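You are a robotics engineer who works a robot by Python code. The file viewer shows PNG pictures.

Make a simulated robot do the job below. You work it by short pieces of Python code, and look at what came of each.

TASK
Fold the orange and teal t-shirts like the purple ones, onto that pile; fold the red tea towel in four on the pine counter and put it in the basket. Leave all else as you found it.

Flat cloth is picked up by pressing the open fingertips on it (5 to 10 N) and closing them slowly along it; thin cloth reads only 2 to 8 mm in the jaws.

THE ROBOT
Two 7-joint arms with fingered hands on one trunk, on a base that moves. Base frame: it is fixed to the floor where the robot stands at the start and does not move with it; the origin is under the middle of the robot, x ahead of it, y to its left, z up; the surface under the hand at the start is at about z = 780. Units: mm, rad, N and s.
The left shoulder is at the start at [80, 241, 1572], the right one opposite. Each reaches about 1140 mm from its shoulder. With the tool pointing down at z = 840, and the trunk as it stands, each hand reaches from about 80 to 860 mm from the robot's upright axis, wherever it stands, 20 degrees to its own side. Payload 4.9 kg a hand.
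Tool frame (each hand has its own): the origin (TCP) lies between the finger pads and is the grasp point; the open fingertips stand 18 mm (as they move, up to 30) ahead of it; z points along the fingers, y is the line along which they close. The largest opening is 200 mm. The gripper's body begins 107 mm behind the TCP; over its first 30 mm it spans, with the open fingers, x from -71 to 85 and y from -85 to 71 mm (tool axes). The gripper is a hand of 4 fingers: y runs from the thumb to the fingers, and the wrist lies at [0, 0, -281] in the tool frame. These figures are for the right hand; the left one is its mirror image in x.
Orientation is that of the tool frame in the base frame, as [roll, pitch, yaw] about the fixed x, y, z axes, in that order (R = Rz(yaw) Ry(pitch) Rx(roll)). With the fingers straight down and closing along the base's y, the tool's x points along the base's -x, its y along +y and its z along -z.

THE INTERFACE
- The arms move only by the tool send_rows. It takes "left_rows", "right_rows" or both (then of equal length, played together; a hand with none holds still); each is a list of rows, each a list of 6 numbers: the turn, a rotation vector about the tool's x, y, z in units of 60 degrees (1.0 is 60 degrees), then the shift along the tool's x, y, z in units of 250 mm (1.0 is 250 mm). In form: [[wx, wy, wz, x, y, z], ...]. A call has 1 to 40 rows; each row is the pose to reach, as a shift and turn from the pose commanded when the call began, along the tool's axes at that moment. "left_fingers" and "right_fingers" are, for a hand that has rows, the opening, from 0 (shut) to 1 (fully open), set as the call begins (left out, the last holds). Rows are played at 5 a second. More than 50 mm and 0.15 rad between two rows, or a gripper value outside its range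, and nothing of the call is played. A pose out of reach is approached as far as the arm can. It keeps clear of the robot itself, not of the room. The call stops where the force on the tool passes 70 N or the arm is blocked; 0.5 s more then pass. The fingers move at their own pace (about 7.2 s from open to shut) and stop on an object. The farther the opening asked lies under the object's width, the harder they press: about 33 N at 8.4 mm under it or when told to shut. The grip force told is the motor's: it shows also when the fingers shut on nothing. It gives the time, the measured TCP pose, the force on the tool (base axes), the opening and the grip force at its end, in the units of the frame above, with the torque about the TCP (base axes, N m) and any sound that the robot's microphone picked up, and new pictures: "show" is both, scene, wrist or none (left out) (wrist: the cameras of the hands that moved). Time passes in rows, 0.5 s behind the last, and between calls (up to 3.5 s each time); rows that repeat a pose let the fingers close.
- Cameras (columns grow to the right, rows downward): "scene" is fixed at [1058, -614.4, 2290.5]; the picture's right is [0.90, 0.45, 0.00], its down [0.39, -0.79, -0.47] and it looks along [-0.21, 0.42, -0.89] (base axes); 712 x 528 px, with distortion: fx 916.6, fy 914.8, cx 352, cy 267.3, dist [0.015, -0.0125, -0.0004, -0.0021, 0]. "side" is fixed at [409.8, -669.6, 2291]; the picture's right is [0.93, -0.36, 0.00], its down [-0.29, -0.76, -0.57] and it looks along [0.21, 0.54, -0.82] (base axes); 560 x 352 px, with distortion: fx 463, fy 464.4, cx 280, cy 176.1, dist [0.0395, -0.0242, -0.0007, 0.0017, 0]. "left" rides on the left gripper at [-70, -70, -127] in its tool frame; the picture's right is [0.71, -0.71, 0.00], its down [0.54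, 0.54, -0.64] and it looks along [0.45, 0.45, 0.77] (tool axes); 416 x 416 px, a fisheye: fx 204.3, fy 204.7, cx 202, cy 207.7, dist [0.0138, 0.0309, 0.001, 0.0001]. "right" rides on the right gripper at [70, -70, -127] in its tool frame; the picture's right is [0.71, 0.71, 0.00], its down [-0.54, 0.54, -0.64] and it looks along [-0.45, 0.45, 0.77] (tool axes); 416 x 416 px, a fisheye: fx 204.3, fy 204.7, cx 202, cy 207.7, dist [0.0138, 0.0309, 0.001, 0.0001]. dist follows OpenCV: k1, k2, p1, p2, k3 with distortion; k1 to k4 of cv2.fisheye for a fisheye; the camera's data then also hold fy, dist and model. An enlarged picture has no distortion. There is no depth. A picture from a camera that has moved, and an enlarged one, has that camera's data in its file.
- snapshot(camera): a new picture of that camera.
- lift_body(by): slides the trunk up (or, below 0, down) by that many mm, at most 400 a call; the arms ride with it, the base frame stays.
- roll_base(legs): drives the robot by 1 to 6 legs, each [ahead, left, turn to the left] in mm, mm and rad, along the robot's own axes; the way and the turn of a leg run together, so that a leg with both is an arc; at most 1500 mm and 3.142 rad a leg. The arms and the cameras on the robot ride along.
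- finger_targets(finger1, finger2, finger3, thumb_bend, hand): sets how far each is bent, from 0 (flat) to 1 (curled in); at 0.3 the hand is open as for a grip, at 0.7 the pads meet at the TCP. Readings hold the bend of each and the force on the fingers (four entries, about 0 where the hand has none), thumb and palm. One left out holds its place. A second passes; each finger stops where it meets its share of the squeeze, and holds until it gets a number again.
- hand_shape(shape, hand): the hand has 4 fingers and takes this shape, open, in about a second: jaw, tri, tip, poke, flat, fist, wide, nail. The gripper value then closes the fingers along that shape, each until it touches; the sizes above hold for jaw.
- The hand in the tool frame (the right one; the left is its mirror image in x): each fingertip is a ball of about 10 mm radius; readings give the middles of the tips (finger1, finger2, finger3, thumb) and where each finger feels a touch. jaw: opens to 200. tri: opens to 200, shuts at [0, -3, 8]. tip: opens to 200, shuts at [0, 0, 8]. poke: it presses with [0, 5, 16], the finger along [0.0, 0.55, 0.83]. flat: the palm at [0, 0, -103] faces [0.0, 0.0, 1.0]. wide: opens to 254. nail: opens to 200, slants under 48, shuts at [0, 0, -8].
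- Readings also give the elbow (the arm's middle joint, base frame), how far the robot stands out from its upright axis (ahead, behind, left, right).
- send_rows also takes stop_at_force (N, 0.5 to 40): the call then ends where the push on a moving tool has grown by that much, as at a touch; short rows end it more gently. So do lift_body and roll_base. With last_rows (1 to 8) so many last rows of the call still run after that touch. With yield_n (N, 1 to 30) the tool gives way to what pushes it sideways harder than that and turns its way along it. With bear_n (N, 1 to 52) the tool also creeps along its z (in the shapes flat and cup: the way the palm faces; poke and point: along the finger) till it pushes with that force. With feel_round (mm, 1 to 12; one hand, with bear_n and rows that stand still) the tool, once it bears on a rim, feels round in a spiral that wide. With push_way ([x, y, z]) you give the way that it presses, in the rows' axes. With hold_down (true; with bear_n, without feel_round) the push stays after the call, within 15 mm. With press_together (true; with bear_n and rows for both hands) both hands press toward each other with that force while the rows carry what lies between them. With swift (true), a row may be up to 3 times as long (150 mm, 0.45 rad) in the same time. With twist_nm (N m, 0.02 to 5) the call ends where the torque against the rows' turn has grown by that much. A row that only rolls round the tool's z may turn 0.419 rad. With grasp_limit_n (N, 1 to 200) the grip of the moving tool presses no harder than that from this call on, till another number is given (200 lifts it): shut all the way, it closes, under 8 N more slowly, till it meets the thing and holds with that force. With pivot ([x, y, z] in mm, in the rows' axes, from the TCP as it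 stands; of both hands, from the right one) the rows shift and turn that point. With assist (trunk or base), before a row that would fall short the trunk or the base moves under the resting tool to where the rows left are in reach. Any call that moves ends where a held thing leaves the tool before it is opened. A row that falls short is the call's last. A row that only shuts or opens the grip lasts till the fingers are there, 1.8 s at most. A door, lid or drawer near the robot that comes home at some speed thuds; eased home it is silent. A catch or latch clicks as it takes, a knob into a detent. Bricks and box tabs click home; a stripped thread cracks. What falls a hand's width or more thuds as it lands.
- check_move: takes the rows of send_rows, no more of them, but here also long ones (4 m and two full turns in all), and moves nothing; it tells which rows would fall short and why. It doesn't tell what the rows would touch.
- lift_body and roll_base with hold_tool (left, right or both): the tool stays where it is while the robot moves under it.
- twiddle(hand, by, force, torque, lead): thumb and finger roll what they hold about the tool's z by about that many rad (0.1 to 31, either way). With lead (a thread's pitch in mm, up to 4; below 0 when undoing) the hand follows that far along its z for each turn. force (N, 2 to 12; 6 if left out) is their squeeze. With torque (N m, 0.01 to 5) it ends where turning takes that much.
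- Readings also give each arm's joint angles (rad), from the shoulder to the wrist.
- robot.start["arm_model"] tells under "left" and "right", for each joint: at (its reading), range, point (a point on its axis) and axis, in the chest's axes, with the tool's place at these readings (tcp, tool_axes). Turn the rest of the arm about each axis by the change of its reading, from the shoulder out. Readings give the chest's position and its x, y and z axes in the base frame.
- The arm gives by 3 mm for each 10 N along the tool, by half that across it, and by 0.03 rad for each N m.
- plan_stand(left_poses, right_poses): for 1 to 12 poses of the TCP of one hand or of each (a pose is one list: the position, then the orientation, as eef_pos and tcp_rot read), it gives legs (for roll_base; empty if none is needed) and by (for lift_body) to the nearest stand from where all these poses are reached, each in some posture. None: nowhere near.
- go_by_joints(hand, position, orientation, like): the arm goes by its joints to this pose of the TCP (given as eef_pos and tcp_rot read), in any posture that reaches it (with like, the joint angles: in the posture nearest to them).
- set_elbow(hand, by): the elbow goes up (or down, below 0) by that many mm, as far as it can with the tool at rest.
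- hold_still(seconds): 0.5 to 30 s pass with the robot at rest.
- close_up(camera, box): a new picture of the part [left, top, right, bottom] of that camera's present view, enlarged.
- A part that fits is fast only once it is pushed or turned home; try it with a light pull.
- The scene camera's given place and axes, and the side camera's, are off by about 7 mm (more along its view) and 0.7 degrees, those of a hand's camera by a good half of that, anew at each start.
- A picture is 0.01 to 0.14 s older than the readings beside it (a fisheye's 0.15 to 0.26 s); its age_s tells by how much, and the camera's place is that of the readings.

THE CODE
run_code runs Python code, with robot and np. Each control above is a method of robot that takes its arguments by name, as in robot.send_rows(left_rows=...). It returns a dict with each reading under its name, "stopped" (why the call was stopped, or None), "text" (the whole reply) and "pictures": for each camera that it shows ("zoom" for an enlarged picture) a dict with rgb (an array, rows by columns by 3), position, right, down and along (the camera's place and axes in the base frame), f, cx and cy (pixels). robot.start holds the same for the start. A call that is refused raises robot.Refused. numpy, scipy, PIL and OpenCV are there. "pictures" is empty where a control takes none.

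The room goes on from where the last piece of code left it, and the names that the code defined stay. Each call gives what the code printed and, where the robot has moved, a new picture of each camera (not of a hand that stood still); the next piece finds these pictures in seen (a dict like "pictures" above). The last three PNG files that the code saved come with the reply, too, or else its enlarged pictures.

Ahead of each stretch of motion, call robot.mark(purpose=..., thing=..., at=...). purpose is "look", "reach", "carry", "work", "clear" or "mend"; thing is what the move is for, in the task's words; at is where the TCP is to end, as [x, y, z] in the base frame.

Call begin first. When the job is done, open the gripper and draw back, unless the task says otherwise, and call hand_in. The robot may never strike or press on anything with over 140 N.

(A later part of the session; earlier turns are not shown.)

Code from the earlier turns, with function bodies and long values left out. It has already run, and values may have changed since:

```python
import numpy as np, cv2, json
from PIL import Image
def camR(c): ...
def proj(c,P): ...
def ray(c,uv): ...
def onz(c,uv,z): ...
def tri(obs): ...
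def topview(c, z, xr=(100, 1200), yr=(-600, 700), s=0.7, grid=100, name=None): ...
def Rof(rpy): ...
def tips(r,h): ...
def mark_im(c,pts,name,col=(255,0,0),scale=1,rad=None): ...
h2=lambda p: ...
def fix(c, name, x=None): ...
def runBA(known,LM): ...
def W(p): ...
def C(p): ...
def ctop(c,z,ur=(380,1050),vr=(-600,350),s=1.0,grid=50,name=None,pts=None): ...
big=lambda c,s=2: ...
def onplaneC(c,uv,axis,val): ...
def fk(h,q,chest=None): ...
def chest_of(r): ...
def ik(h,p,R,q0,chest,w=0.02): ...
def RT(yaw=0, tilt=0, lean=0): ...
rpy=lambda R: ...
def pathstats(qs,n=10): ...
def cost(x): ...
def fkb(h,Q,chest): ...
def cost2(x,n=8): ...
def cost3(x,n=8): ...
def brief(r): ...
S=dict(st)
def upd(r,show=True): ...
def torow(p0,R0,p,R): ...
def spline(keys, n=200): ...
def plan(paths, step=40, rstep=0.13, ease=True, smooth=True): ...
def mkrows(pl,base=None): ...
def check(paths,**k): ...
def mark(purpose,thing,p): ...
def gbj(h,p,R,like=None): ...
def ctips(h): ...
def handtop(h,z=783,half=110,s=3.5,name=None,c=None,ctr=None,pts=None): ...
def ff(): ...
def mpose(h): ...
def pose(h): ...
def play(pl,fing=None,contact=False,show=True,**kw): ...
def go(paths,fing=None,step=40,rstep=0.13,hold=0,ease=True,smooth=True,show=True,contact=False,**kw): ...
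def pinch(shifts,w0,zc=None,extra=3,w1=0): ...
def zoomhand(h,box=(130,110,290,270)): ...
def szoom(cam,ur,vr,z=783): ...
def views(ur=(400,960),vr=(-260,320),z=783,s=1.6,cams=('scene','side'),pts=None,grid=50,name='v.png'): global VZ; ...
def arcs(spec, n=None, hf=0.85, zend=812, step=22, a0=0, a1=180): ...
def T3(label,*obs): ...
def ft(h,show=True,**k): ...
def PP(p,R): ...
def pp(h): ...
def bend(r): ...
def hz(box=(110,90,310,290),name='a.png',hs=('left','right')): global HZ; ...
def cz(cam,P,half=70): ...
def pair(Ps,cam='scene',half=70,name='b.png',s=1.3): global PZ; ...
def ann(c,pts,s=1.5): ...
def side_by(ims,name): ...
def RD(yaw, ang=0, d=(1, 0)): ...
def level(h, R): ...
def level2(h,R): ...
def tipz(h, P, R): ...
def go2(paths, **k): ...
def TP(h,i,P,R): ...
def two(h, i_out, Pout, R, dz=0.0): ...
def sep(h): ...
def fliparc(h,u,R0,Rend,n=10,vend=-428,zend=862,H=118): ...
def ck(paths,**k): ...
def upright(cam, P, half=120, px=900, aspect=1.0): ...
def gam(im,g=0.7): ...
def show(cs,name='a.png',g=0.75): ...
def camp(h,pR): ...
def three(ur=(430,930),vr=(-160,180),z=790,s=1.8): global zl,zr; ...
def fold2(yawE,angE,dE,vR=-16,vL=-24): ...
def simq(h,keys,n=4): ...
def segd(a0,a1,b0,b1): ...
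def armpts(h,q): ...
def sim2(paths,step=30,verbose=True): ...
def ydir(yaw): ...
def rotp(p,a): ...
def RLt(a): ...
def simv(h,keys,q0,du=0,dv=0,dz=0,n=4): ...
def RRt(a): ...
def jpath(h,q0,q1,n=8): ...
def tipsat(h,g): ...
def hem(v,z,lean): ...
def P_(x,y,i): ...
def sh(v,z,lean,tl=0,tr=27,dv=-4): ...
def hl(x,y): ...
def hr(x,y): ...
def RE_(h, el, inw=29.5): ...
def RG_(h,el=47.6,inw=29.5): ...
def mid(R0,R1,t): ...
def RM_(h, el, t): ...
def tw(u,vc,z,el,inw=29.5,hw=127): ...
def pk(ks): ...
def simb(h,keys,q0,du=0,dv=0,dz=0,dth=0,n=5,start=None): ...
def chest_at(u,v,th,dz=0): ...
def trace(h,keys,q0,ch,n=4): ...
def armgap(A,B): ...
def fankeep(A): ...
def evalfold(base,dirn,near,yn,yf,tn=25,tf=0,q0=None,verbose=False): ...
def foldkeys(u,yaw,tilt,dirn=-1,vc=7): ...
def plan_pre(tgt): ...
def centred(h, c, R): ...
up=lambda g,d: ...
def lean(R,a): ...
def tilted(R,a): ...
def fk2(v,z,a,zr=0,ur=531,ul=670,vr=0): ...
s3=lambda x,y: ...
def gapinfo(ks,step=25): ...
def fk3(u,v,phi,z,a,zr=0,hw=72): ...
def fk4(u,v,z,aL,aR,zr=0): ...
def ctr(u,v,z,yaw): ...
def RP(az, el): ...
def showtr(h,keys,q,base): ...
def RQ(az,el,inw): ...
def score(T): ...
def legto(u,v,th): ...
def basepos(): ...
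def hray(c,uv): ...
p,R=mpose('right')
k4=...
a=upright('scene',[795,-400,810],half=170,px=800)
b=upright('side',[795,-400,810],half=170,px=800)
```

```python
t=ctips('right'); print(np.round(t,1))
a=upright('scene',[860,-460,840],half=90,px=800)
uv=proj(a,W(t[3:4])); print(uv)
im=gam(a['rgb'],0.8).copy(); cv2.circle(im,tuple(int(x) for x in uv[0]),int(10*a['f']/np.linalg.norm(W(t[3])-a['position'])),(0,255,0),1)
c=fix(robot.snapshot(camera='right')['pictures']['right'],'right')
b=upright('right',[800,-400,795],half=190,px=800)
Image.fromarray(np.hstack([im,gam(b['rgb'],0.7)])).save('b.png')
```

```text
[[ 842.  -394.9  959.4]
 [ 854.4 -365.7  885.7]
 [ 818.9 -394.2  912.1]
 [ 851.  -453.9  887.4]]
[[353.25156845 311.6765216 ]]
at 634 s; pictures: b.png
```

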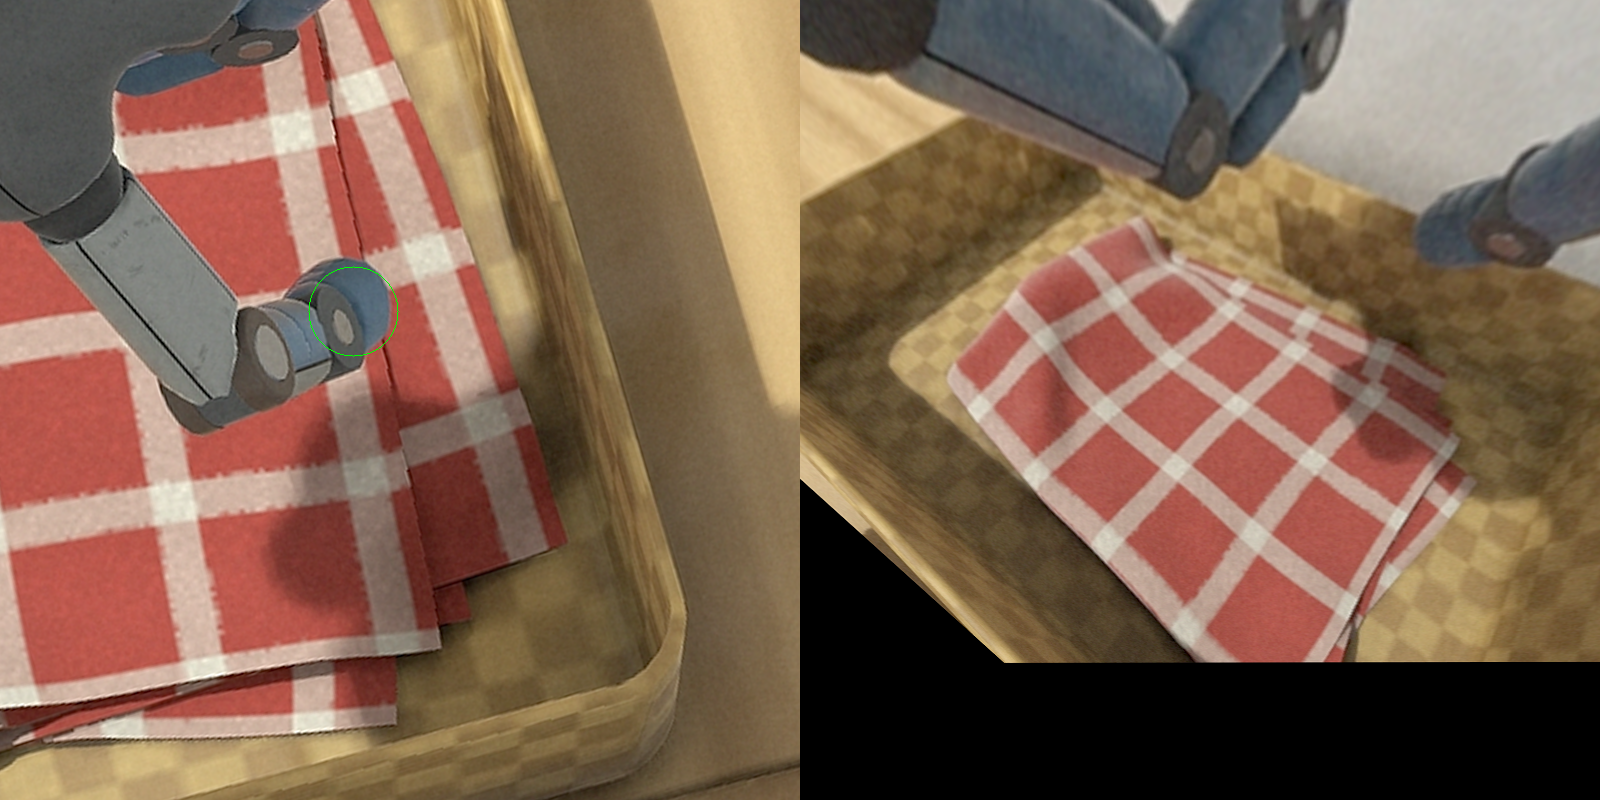

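```python
mark('mend','red tea towel',[880,-454,803])
ft('right',finger2=bend(15),thumb_bend=bend(19))
Rm=RQ(-89,-90,30)
g1=centred('right',[872,-440,845],Rm); g2=centred('right',[883,-455,806],Rm)
print(ck({'right':[g1,g2]},step=20))
r=go({'right':[g1,g2]},step=20)
print(np.round(ctips('right'),1),S['right_fingertips'],S['right_finger forces'])
a=upright('scene',[860,-470,810],half=90,px=800); b=upright('right',[850,-470,795],half=90,px=800)
show([a,b],'b.png')
```

```text
t 634.9 right [[-26.8, 0.2, -61.8], [0.3, 15.6, 7.3], [16.8, 0.0, -32.2], [-0.1, -17.0, 6.0]] [1.0, 0.68, 0.88, 0.68] [0.0, 0.0, 0.0, 0.1, 0.0, 0.0] gf 0.1 w 60.1 F [-0.   0.4  0.7] z 892.3
6 rows: every row is in reach
6 rows
t=636.6 stopped=None
 left C=[516.3 191.8 874.1] F=[ 0.6 -1.   1.3] w=63.9 gf=0.0 q=[ 1.56  1.44 -2.49  2.27  0.53 -0.7   1.15] elb=[ 280.  564. 1375.]
 right C=[ 880.4 -454.3  811.4] F=[0.9 1.4 2.8] w=59.5 gf=0.0 q=[ 0.37  0.52 -0.58  1.13  0.34 -1.04 -1.65] elb=[ 322. -448. 1096.]
[[ 872.2 -456.8  878.2]
 [ 883.2 -438.3  805.5]
 [ 849.6 -456.2  830.6]
 [ 883.4 -469.8  806.6]] [[-26.8, 0.2, -61.8], [0.3, 15.6, 7.3], [16.8, 0.0, -32.2], [0.1, -15.8, 4.9]] [0.0, 0.1, 0.0, 0.0, 0.1, 0.1]
at 637 s; pictures: scene, right, side, b.png
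```

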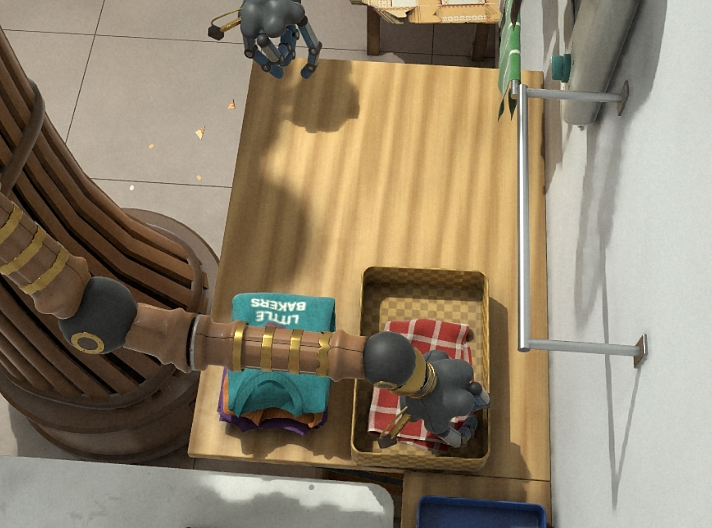

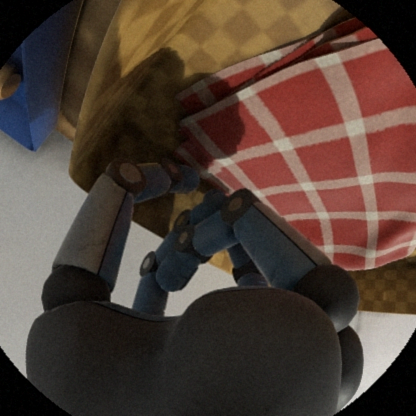

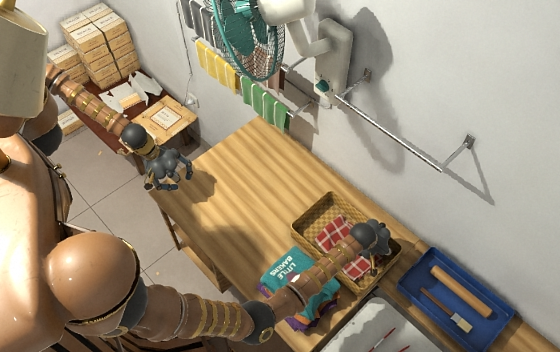

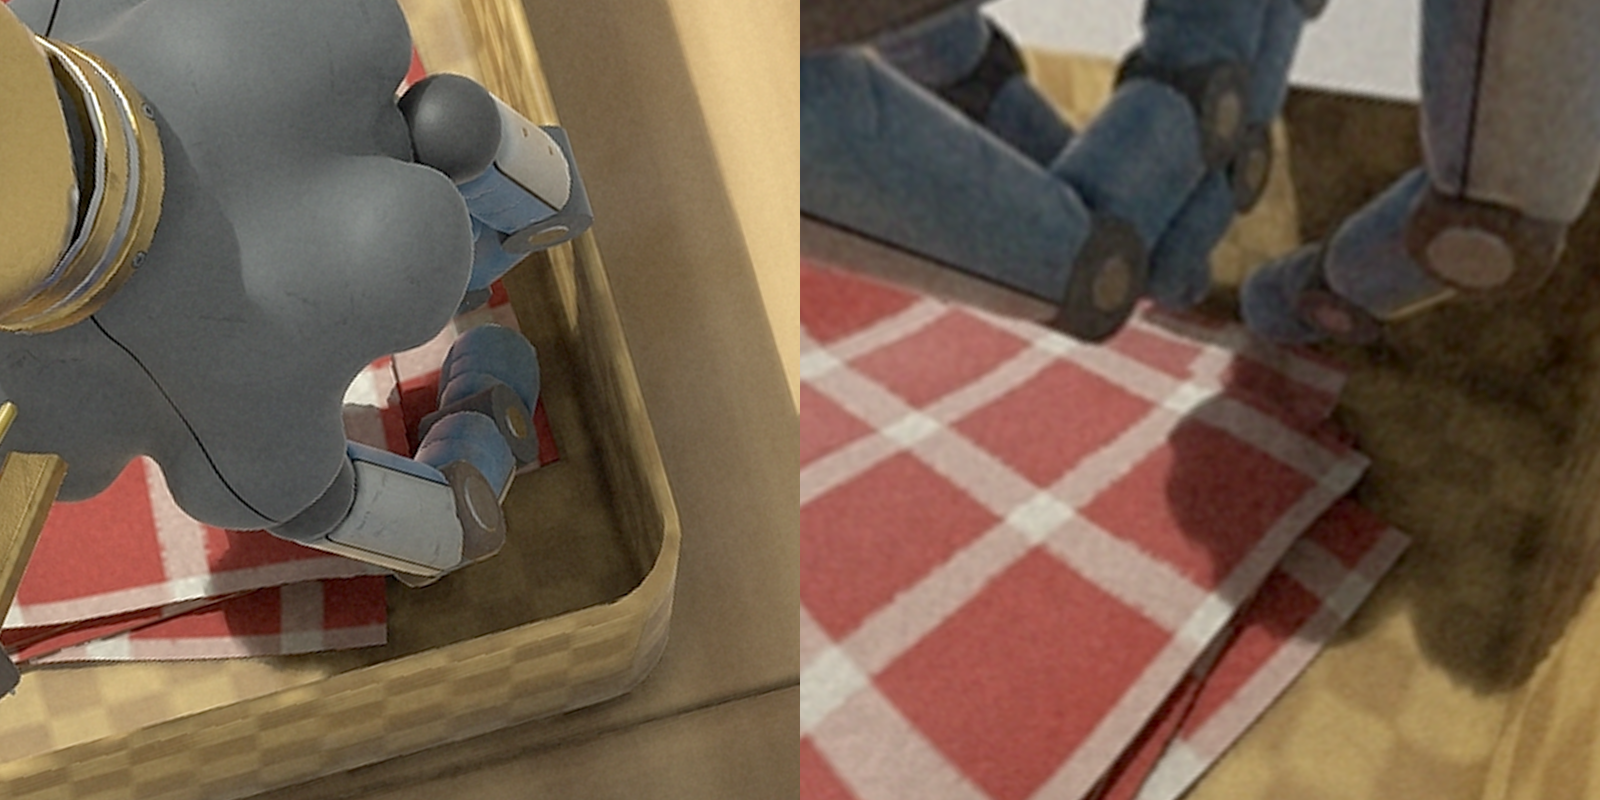

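```python
g3=centred('right',[882.5,-455,793],Rm)
r=go({'right':[g3]},step=3,ease=False,stop_at_force=5,contact=True)
print(np.round(ctips('right'),1),S['right_fingertips'],S['right_finger forces'])
```

```text
5 rows
t=638.3 stopped=stopped in row 5 (right hand): the force on the tool changed by as much as was asked; the commanded pose now lies on the row's line, as far along as the tool got
 left C=[516.3 191.6 874.1] F=[ 0.3 -0.5  1.8] w=63.9 gf=0.1 q=[ 1.56  1.44 -2.49  2.27  0.53 -0.7   1.15] elb=[ 280.  564. 1375.]
 right C=[ 880.7 -455.7  803.7] F=[2.2 1.4 4.7] w=54.6 gf=1.0 q=[ 0.37  0.53 -0.57  1.09  0.4  -1.02 -1.69] elb=[ 325. -451. 1098.]
[[ 872.8 -460.6  870.4]
 [ 884.2 -440.3  797. ]
 [ 850.1 -458.8  822.9]
 [ 882.7 -467.6  802.4]] [[-26.8, 0.2, -61.8], [0.2, 14.7, 8.8], [16.8, 0.0, -32.2], [-0.9, -12.0, 1.1]] [0.0, 2.1, 0.0, 0.0, 0.0, 0.0]
at 638 s; pictures: scene, right, side
```

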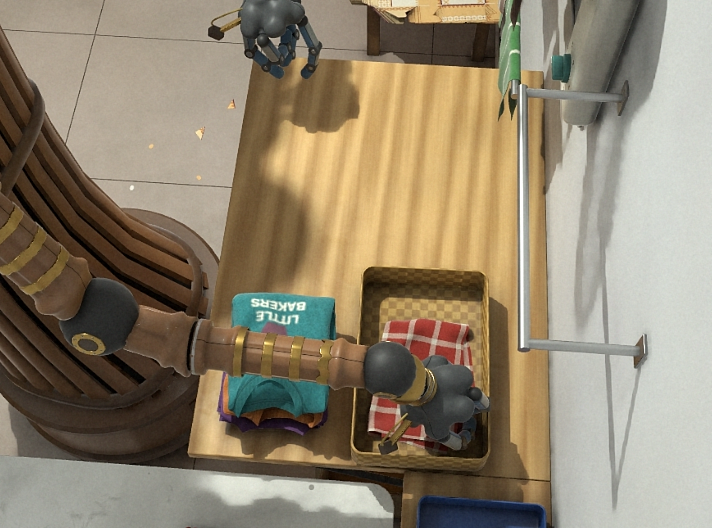

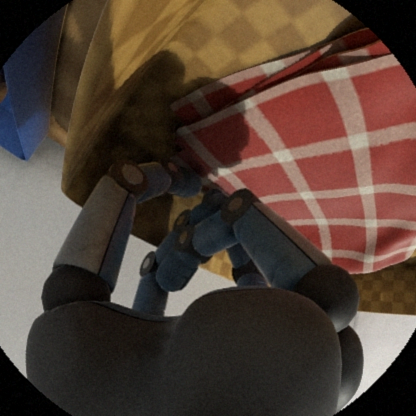

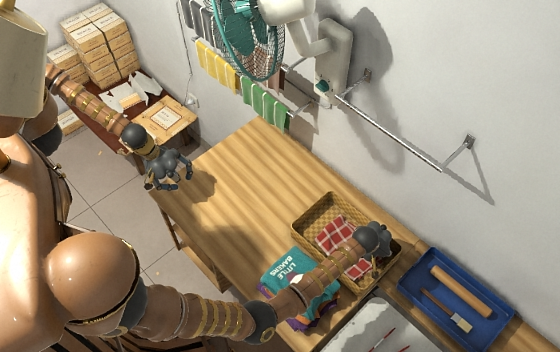

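```python
p,R=mpose('right')
a0=upright('scene',[800,-450,800],half=130,px=800)
r=go({'right':[(p+np.array([-21,-8,-0.8]),R)]},step=3,ease=False,contact=True)
print(np.round(ctips('right'),1),S['right_fingertips'],S['right_finger forces'])
a=upright('scene',[800,-450,800],half=130,px=800); b=upright('right',[830,-470,795],half=90,px=800)
show([a0,a],'b.png'); show([b],'c.png')
```

```text
8 rows
t=640.4 stopped=None
 left C=[516.  191.9 874.2] F=[ 0.4 -0.6  1.8] w=63.9 gf=0.1 q=[ 1.56  1.44 -2.49  2.27  0.53 -0.7   1.15] elb=[ 280.  564. 1375.]
 right C=[ 858.7 -463.8  803.3] F=[0.5 3.1 3.1] w=55.2 gf=0.9 q=[ 0.42  0.47 -0.57  1.17  0.39 -1.06 -1.71] elb=[ 304. -450. 1085.]
[[ 850.9 -468.7  870. ]
 [ 861.5 -447.1  797.4]
 [ 828.  -466.9  822.6]
 [ 860.2 -476.5  800.4]] [[-26.8, 0.2, -61.8], [0.3, 16.1, 8.0], [16.8, 0.0, -32.2], [0.3, -12.9, 2.2]] [0.0, 1.5, 0.1, 0.1, 0.0, 0.1]
at 641 s; pictures: scene, right, side, b.png, c.png
```

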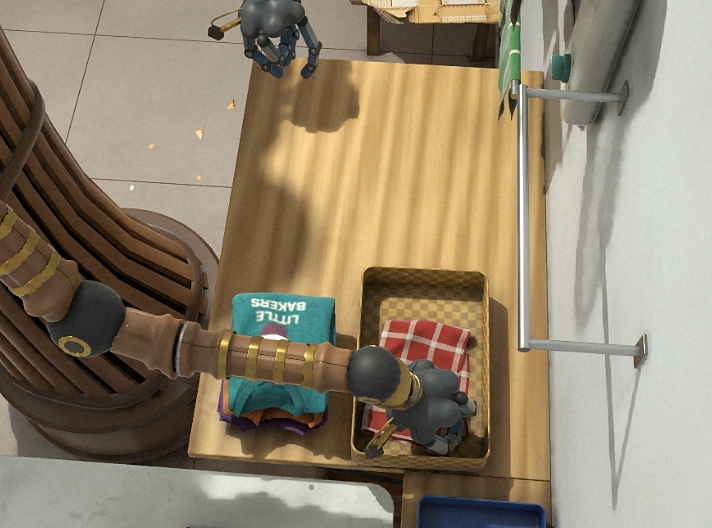

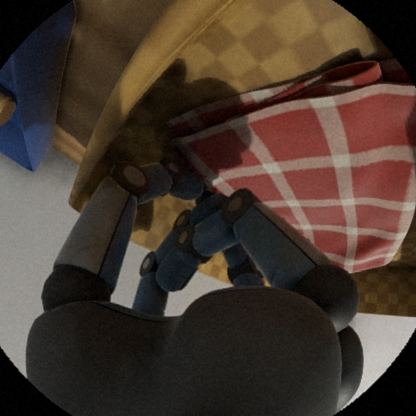

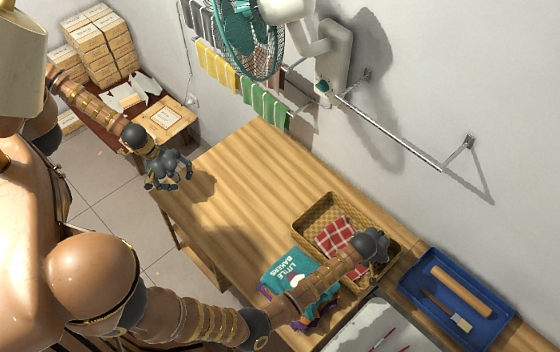

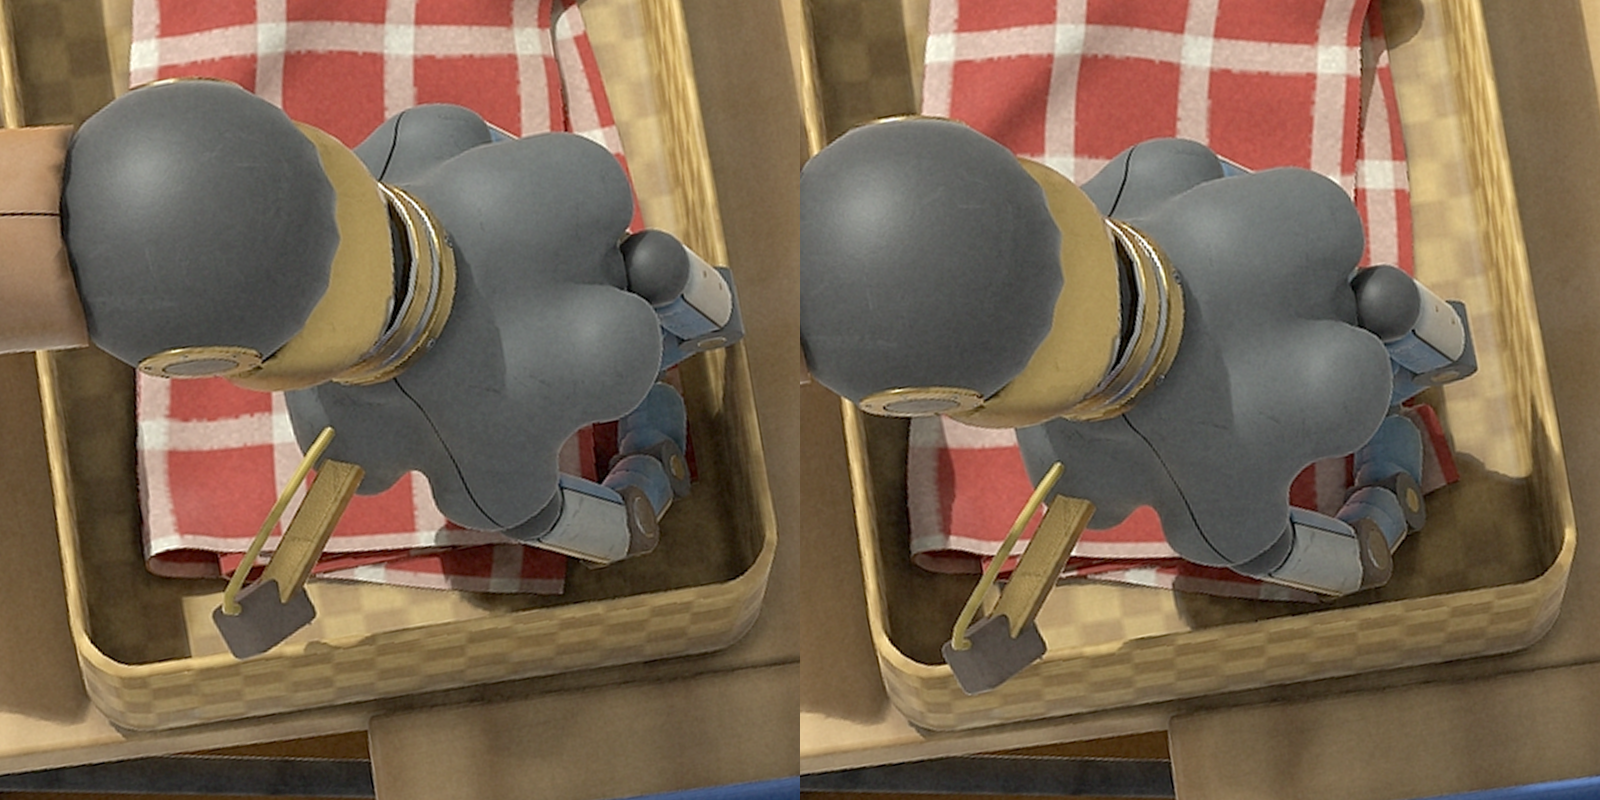

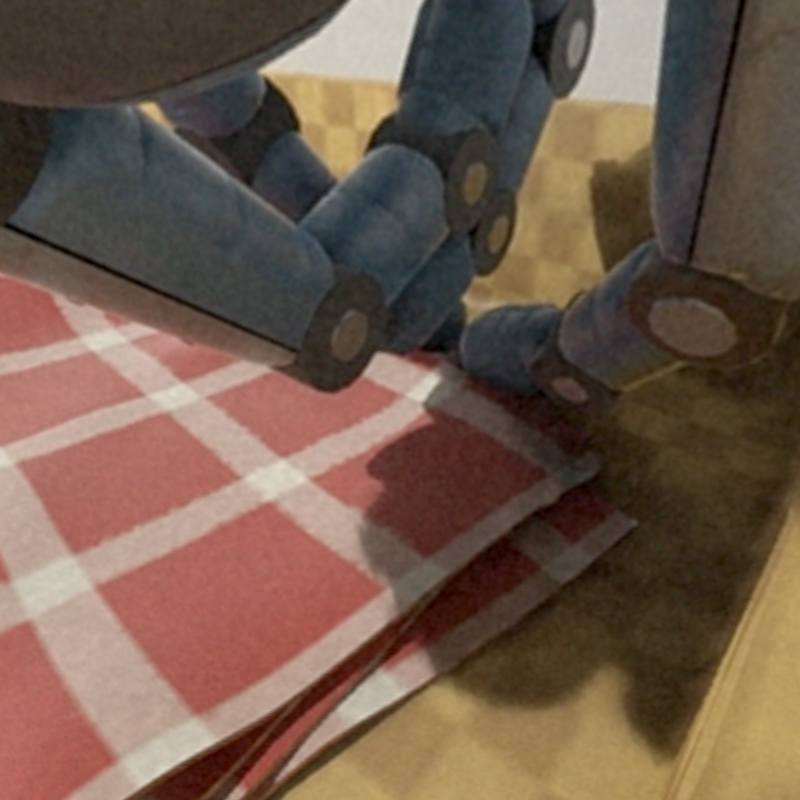

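```python
p,R=mpose('right')
mark('clear','red tea towel',[830,-360,920])
r=go2({'right':[(p+np.array([0,2,22]),R),(p+np.array([-8,35,75]),R),(np.array([830,-360,920.]),R)]},step=25)
a=upright('scene',[795,-400,810],half=170,px=800); b=upright('side',[795,-400,810],half=170,px=800)
show([a,b],'b.png')
views((670,920),(-560,-260),792,3.0)
```

```text
7 rows
t=641.9 stopped=stopped in row 3 (right hand): the held thing left the tool; the commanded pose is now the measured one
 left C=[516.  192.  874.1] F=[ 0.2 -0.5  1.9] w=63.9 gf=0.1 q=[ 1.56  1.44 -2.49  2.27  0.53 -0.7   1.15] elb=[ 280.  564. 1375.]
 right C=[ 856.  -453.4  844.2] F=[ 0.3 -1.5  2.1] w=51.1 gf=0.1 q=[ 0.42  0.47 -0.57  1.28  0.36 -1.17 -1.67] elb=[ 301. -450. 1083.]
6 rows
t=643.5 stopped=None
 left C=[516.2 191.9 874.1] F=[ 0.3 -0.1  2.1] w=63.9 gf=0.1 q=[ 1.56  1.44 -2.49  2.27  0.53 -0.7   1.15] elb=[ 280.  564. 1374.]
 right C=[ 829.8 -359.6  919.6] F=[0.6 1.  4.4] w=51.1 gf=0.0 q=[ 0.36  0.4  -0.6   1.58  0.26 -1.37 -1.49] elb=[ 284. -421. 1068.]
at 644 s; pictures: scene, right, side, b.png, v.png
```

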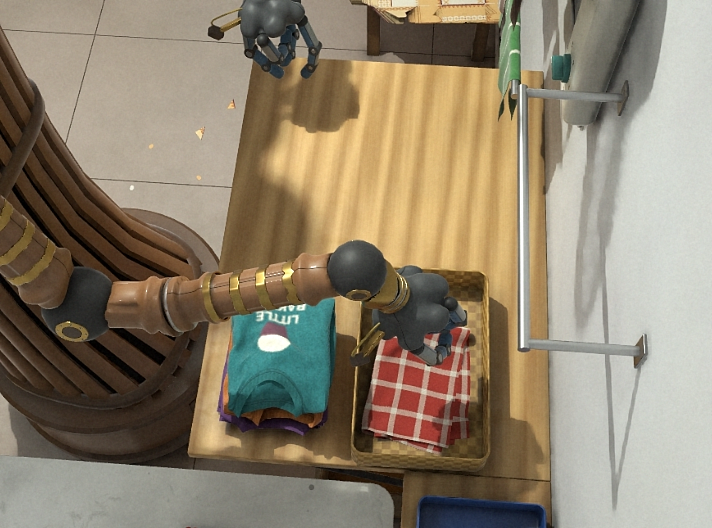

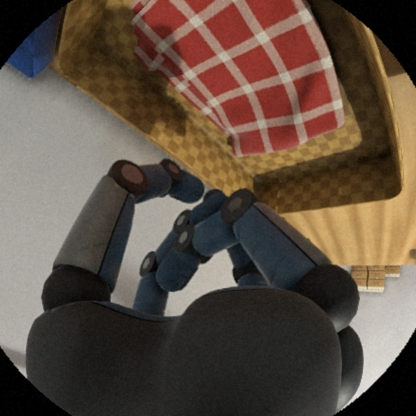

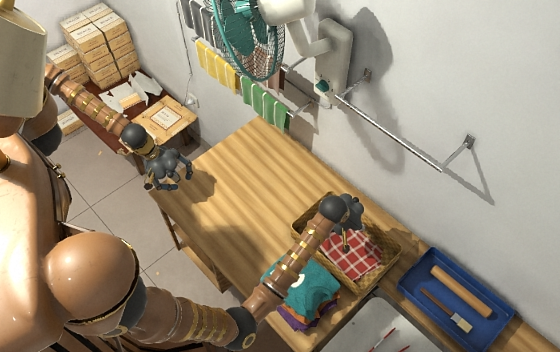

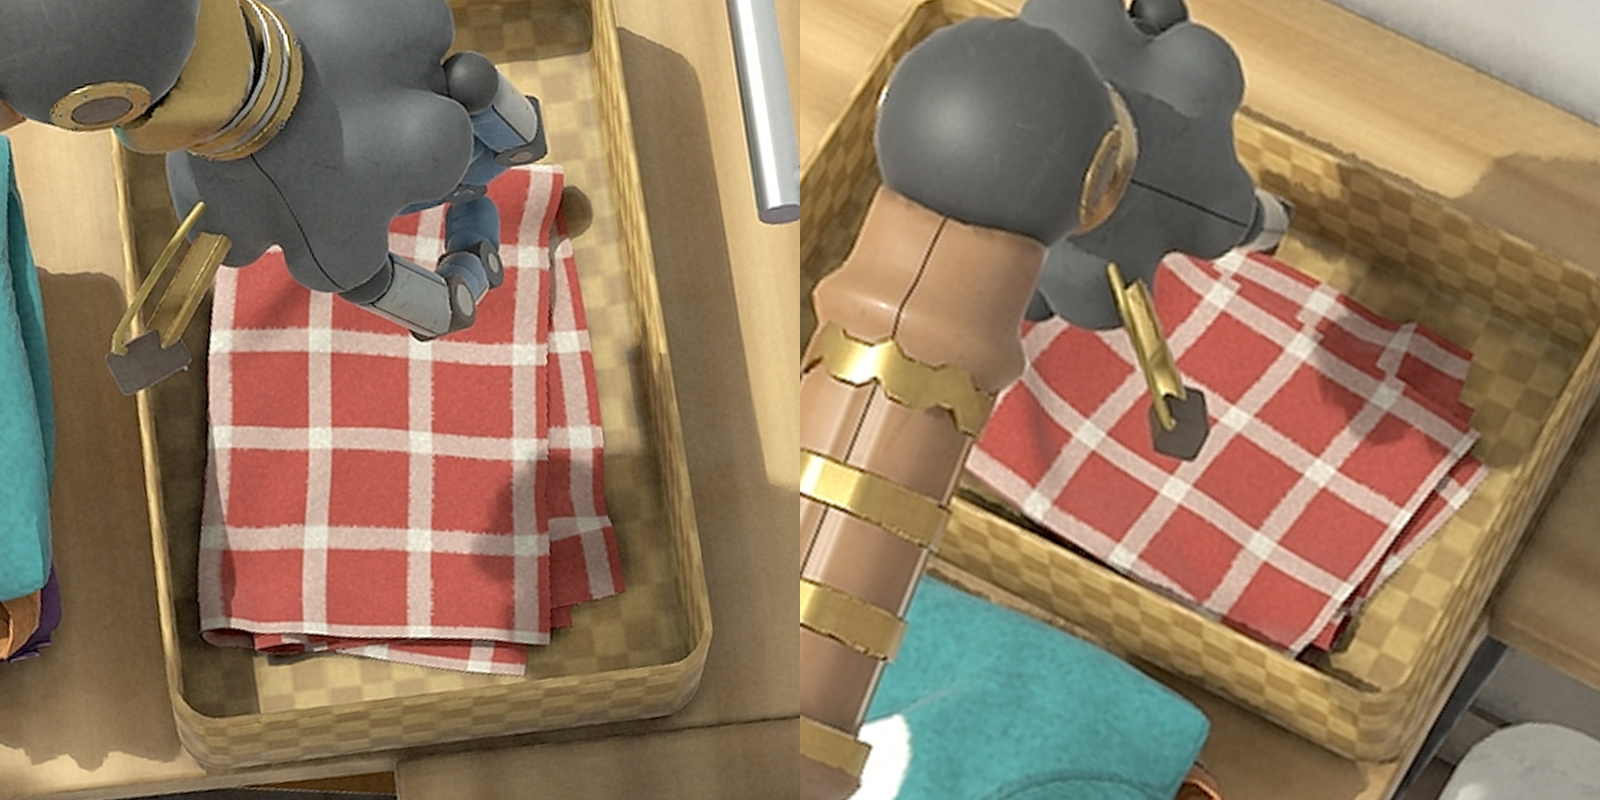

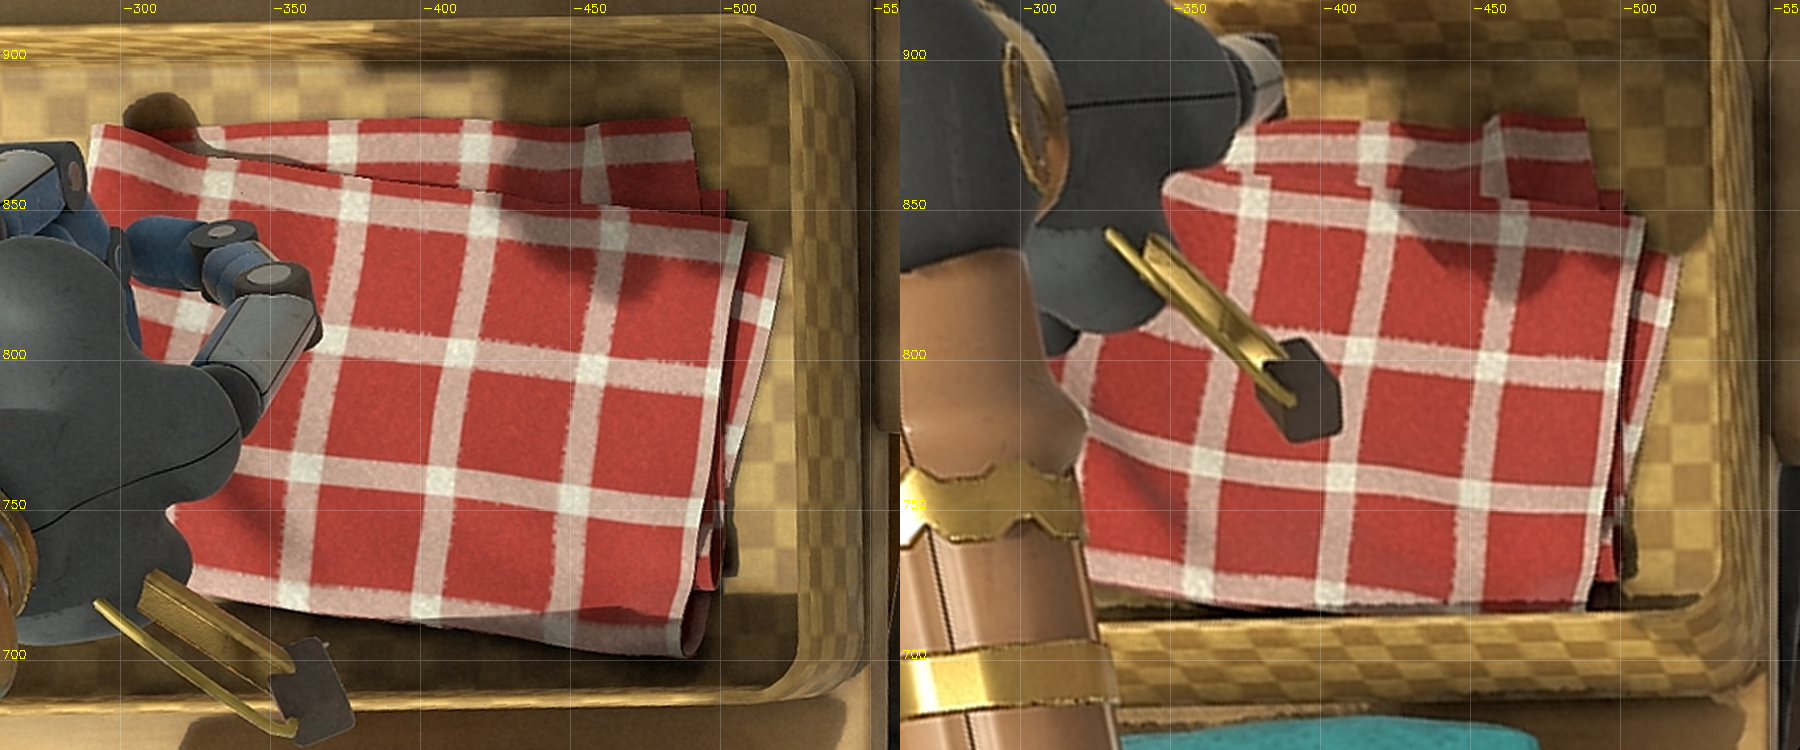

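```python
views((790,910),(-550,-440),790,7.0,grid=10)
a=upright('scene',[845,-495,790],half=70,px=800); b=upright('side',[845,-495,790],half=70,px=800)
show([a,b],'b.png',0.6)
```

```text
at 644 s; pictures: v.png, b.png
```

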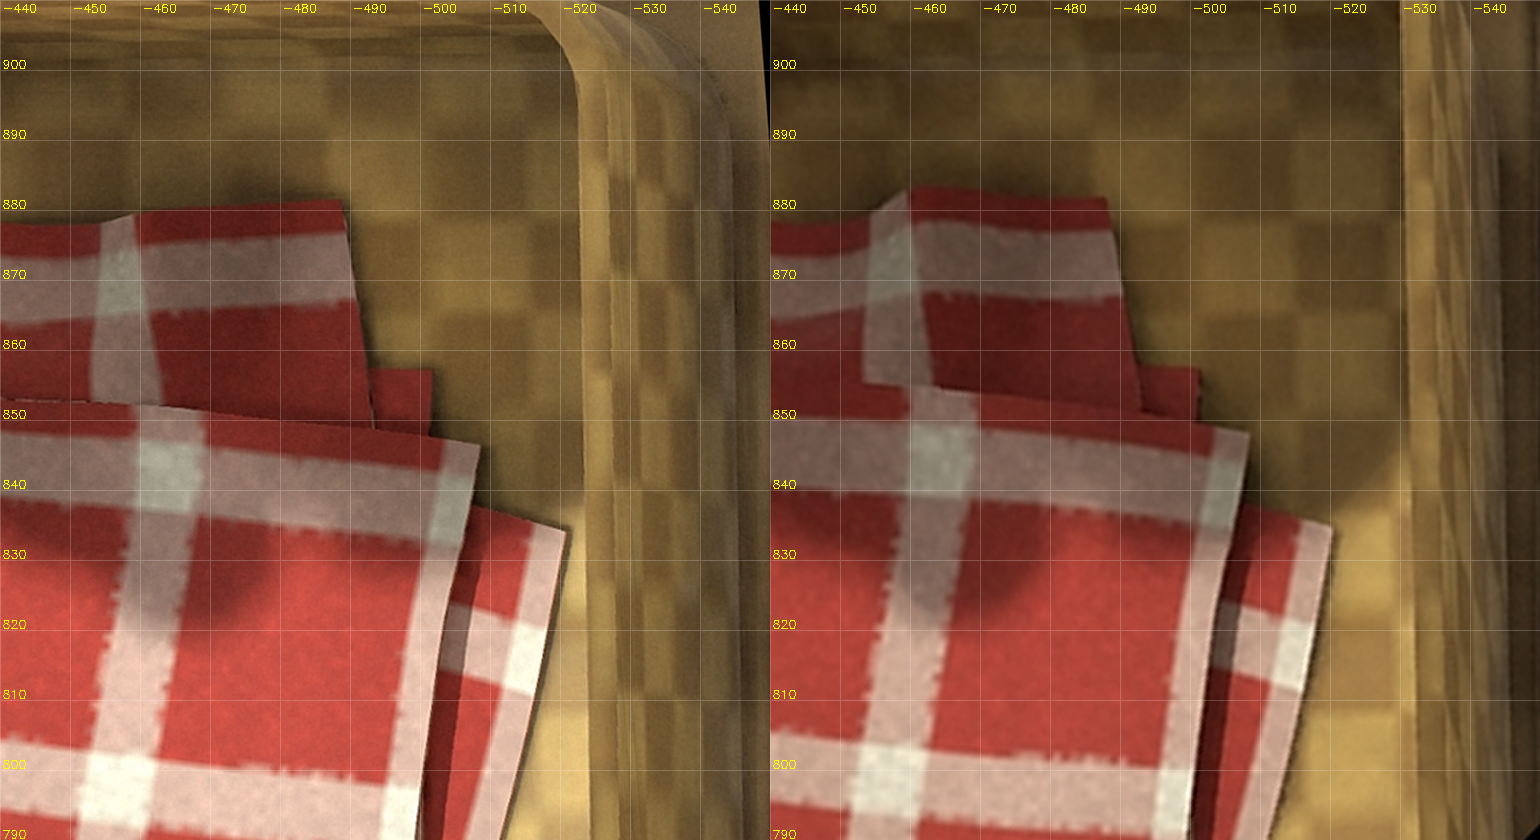

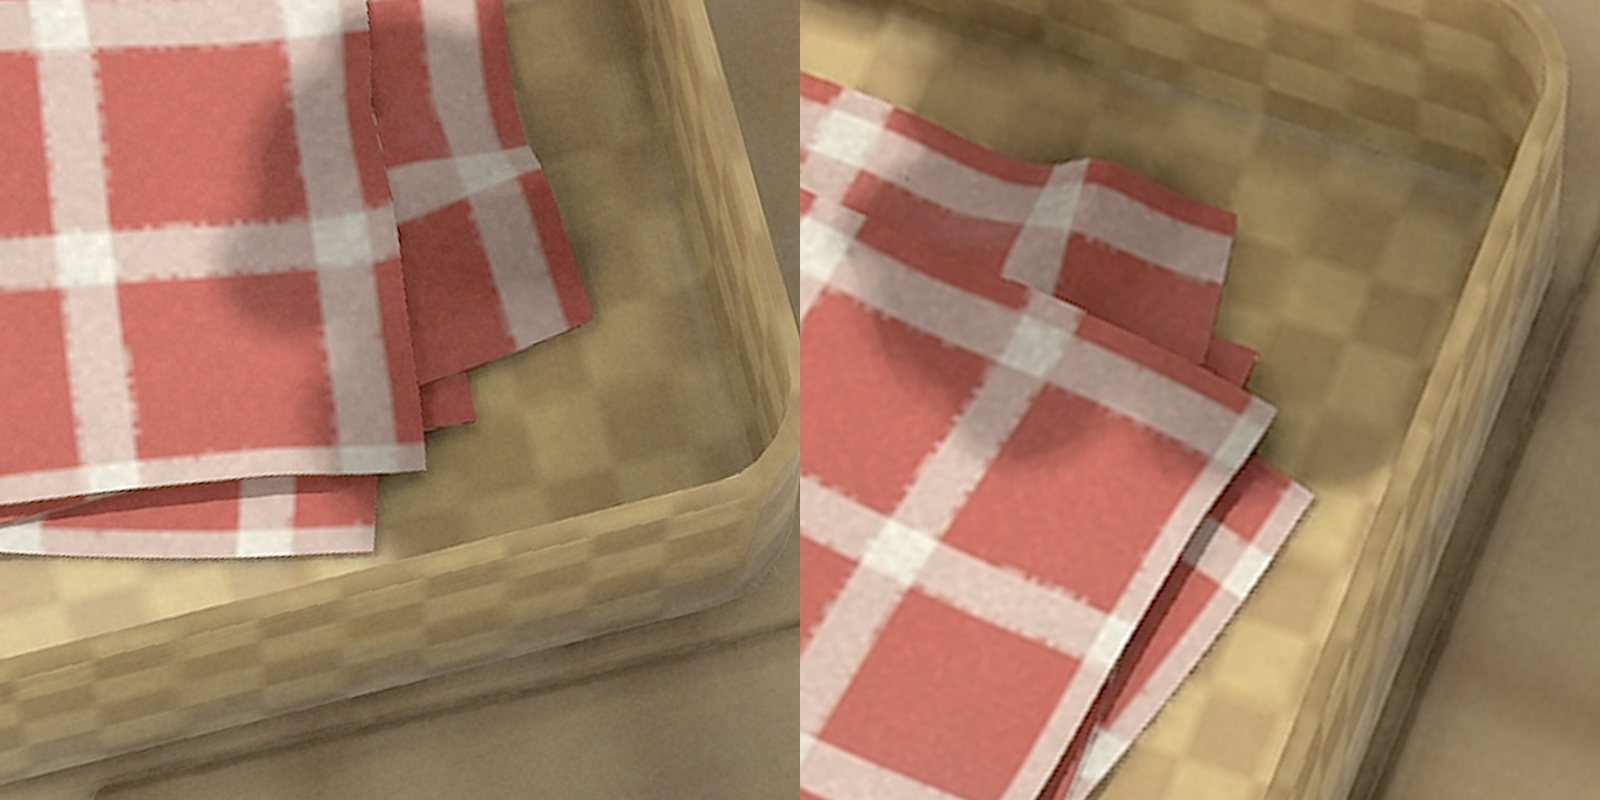

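```python
Rn=RQ(-138,-90,18)
cT=np.array([821.5,-512.5]); cF=np.array([860,-478.]); print(np.linalg.norm(cT-cF),np.degrees(np.arctan2(*(cF-cT)[::-1])))
cc=(cT+cF)/2; y=Rn[:,1]
def fake(c,z): return (np.r_[c,z]-Rn@np.array([0,-9,7.5]),Rn)
kk=[fake(cc+[-5,25],870),fake(cc,806),fake(cc,796)]
showtr('right',kk,S['right_joint angles'],tuple(basepos())+(0,))
print(ck({'right':kk},step=25))
g=kk[-1]
for n,t in [('thumbPIP',[0,-67,-53]),('f2PIP',[0,60,-50]),('f1PIP',[41,0,-54]),('f3PIP',[-43,0,-54]),('cam',[78,-72,-140])]: print(n,np.round(g[0]+g[1]@np.array(t)))
```

```text
51.696228102251325 41.86364163166741
[ 841. -463.  877.] [ 0.18  0.61 -0.46  1.17  0.01 -1.53 -0.67] 0.0 elb [ 369. -420. 1122.] wr [ 783. -398. 1144.]
[ 846. -488.  813.] [ 0.18  0.63 -0.46  0.97  0.02 -1.35 -0.68] 0.0 elb [ 376. -422. 1128.] wr [ 788. -423. 1080.]
[ 846. -488.  803.] [ 0.18  0.63 -0.46  0.94  0.02 -1.32 -0.68] 0.0 elb [ 377. -421. 1129.] wr [ 788. -423. 1070.]
11 rows: every row is in reach
thumbPIP [ 785. -520.  854.]
f2PIP [ 880. -436.  851.]
f1PIP [ 809. -446.  842.]
f3PIP [ 862. -505.  868.]
cam [ 714. -448.  912.]
at 644 s; pictures: scene, side
```

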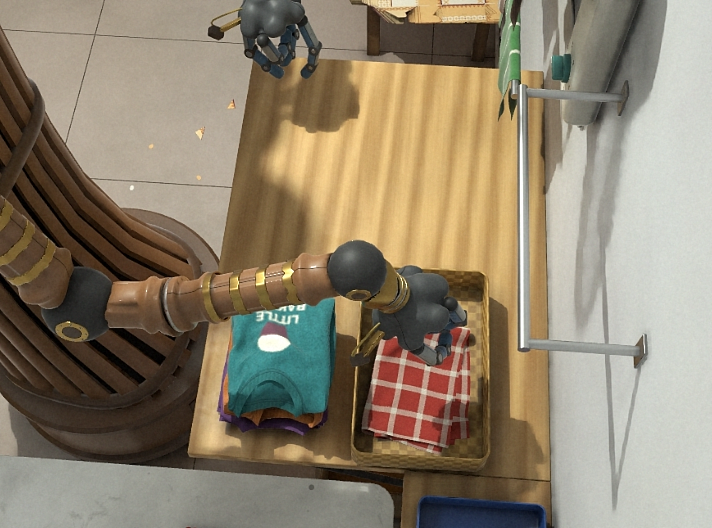

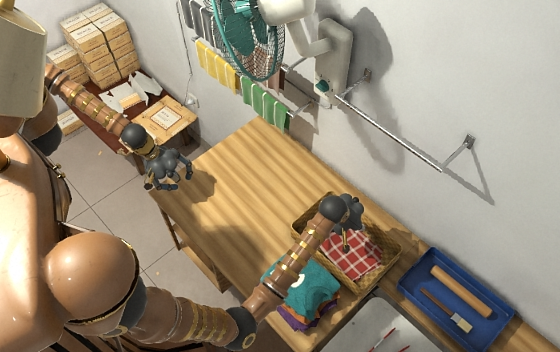

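```python
mark('mend','red tea towel',[846,-488,803])
ft('right',finger2=bend(16),thumb_bend=bend(39))
Rn=RQ(-138,-90,16)
gN=two('right',3,[cT[0],cT[1],808],Rn,dz=2.0)
print(np.round(tipsat('right',gN),1))
g1=(gN[0]+[-4,22,62],mid(mpose('right')[1],gN[1],0.9))
r=go({'right':[g1,gN]},step=22)
print(np.round(ctips('right'),1),S['right_fingertips'],S['right_finger forces'])
a=upright('scene',[845,-495,800],half=80,px=800); b=upright('right',[835,-500,792],half=60,px=800)
show([a,b],'b.png',0.6)
```

```text
t 644.7 right [[-26.8, 0.2, -61.8], [0.8, 17.0, 7.7], [16.8, 0.0, -32.2], [-0.3, -29.3, -3.3]] [1.0, 0.67, 0.88, 0.59] [0.0, 0.0, 0.0, 0.1, 0.0, 0.0] gf 0.1 w 56.1 F [-0.8  0.3  5. ] z 919.6
[[ 855.7 -479.4  810. ]
 [ 821.5 -512.5  808. ]]
10 rows
t=647.9 stopped=None
 left C=[516.3 191.8 874.1] F=[ 0.4 -0.4  2.2] w=63.9 gf=0.0 q=[ 1.56  1.44 -2.49  2.27  0.53 -0.7   1.15] elb=[ 280.  564. 1375.]
 right C=[ 842.3 -490.8  812.7] F=[ 0.1 -0.4  2.2] w=53.3 gf=0.1 q=[ 0.31  0.49 -0.4   1.18  0.22 -1.23 -0.89] elb=[ 319. -436. 1090.]
[[ 835.9 -509.3  877.2]
 [ 856.  -478.4  810. ]
 [ 819.1 -478.6  837.8]
 [ 821.8 -509.9  811.2]] [[-26.8, 0.2, -61.8], [0.8, 17.0, 7.7], [16.8, 0.0, -32.2], [0.0, -27.3, -6.4]] [0.1, 0.0, 0.0, 0.0, 0.0, 0.0]
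at 648 s; pictures: scene, right, side, b.png
```

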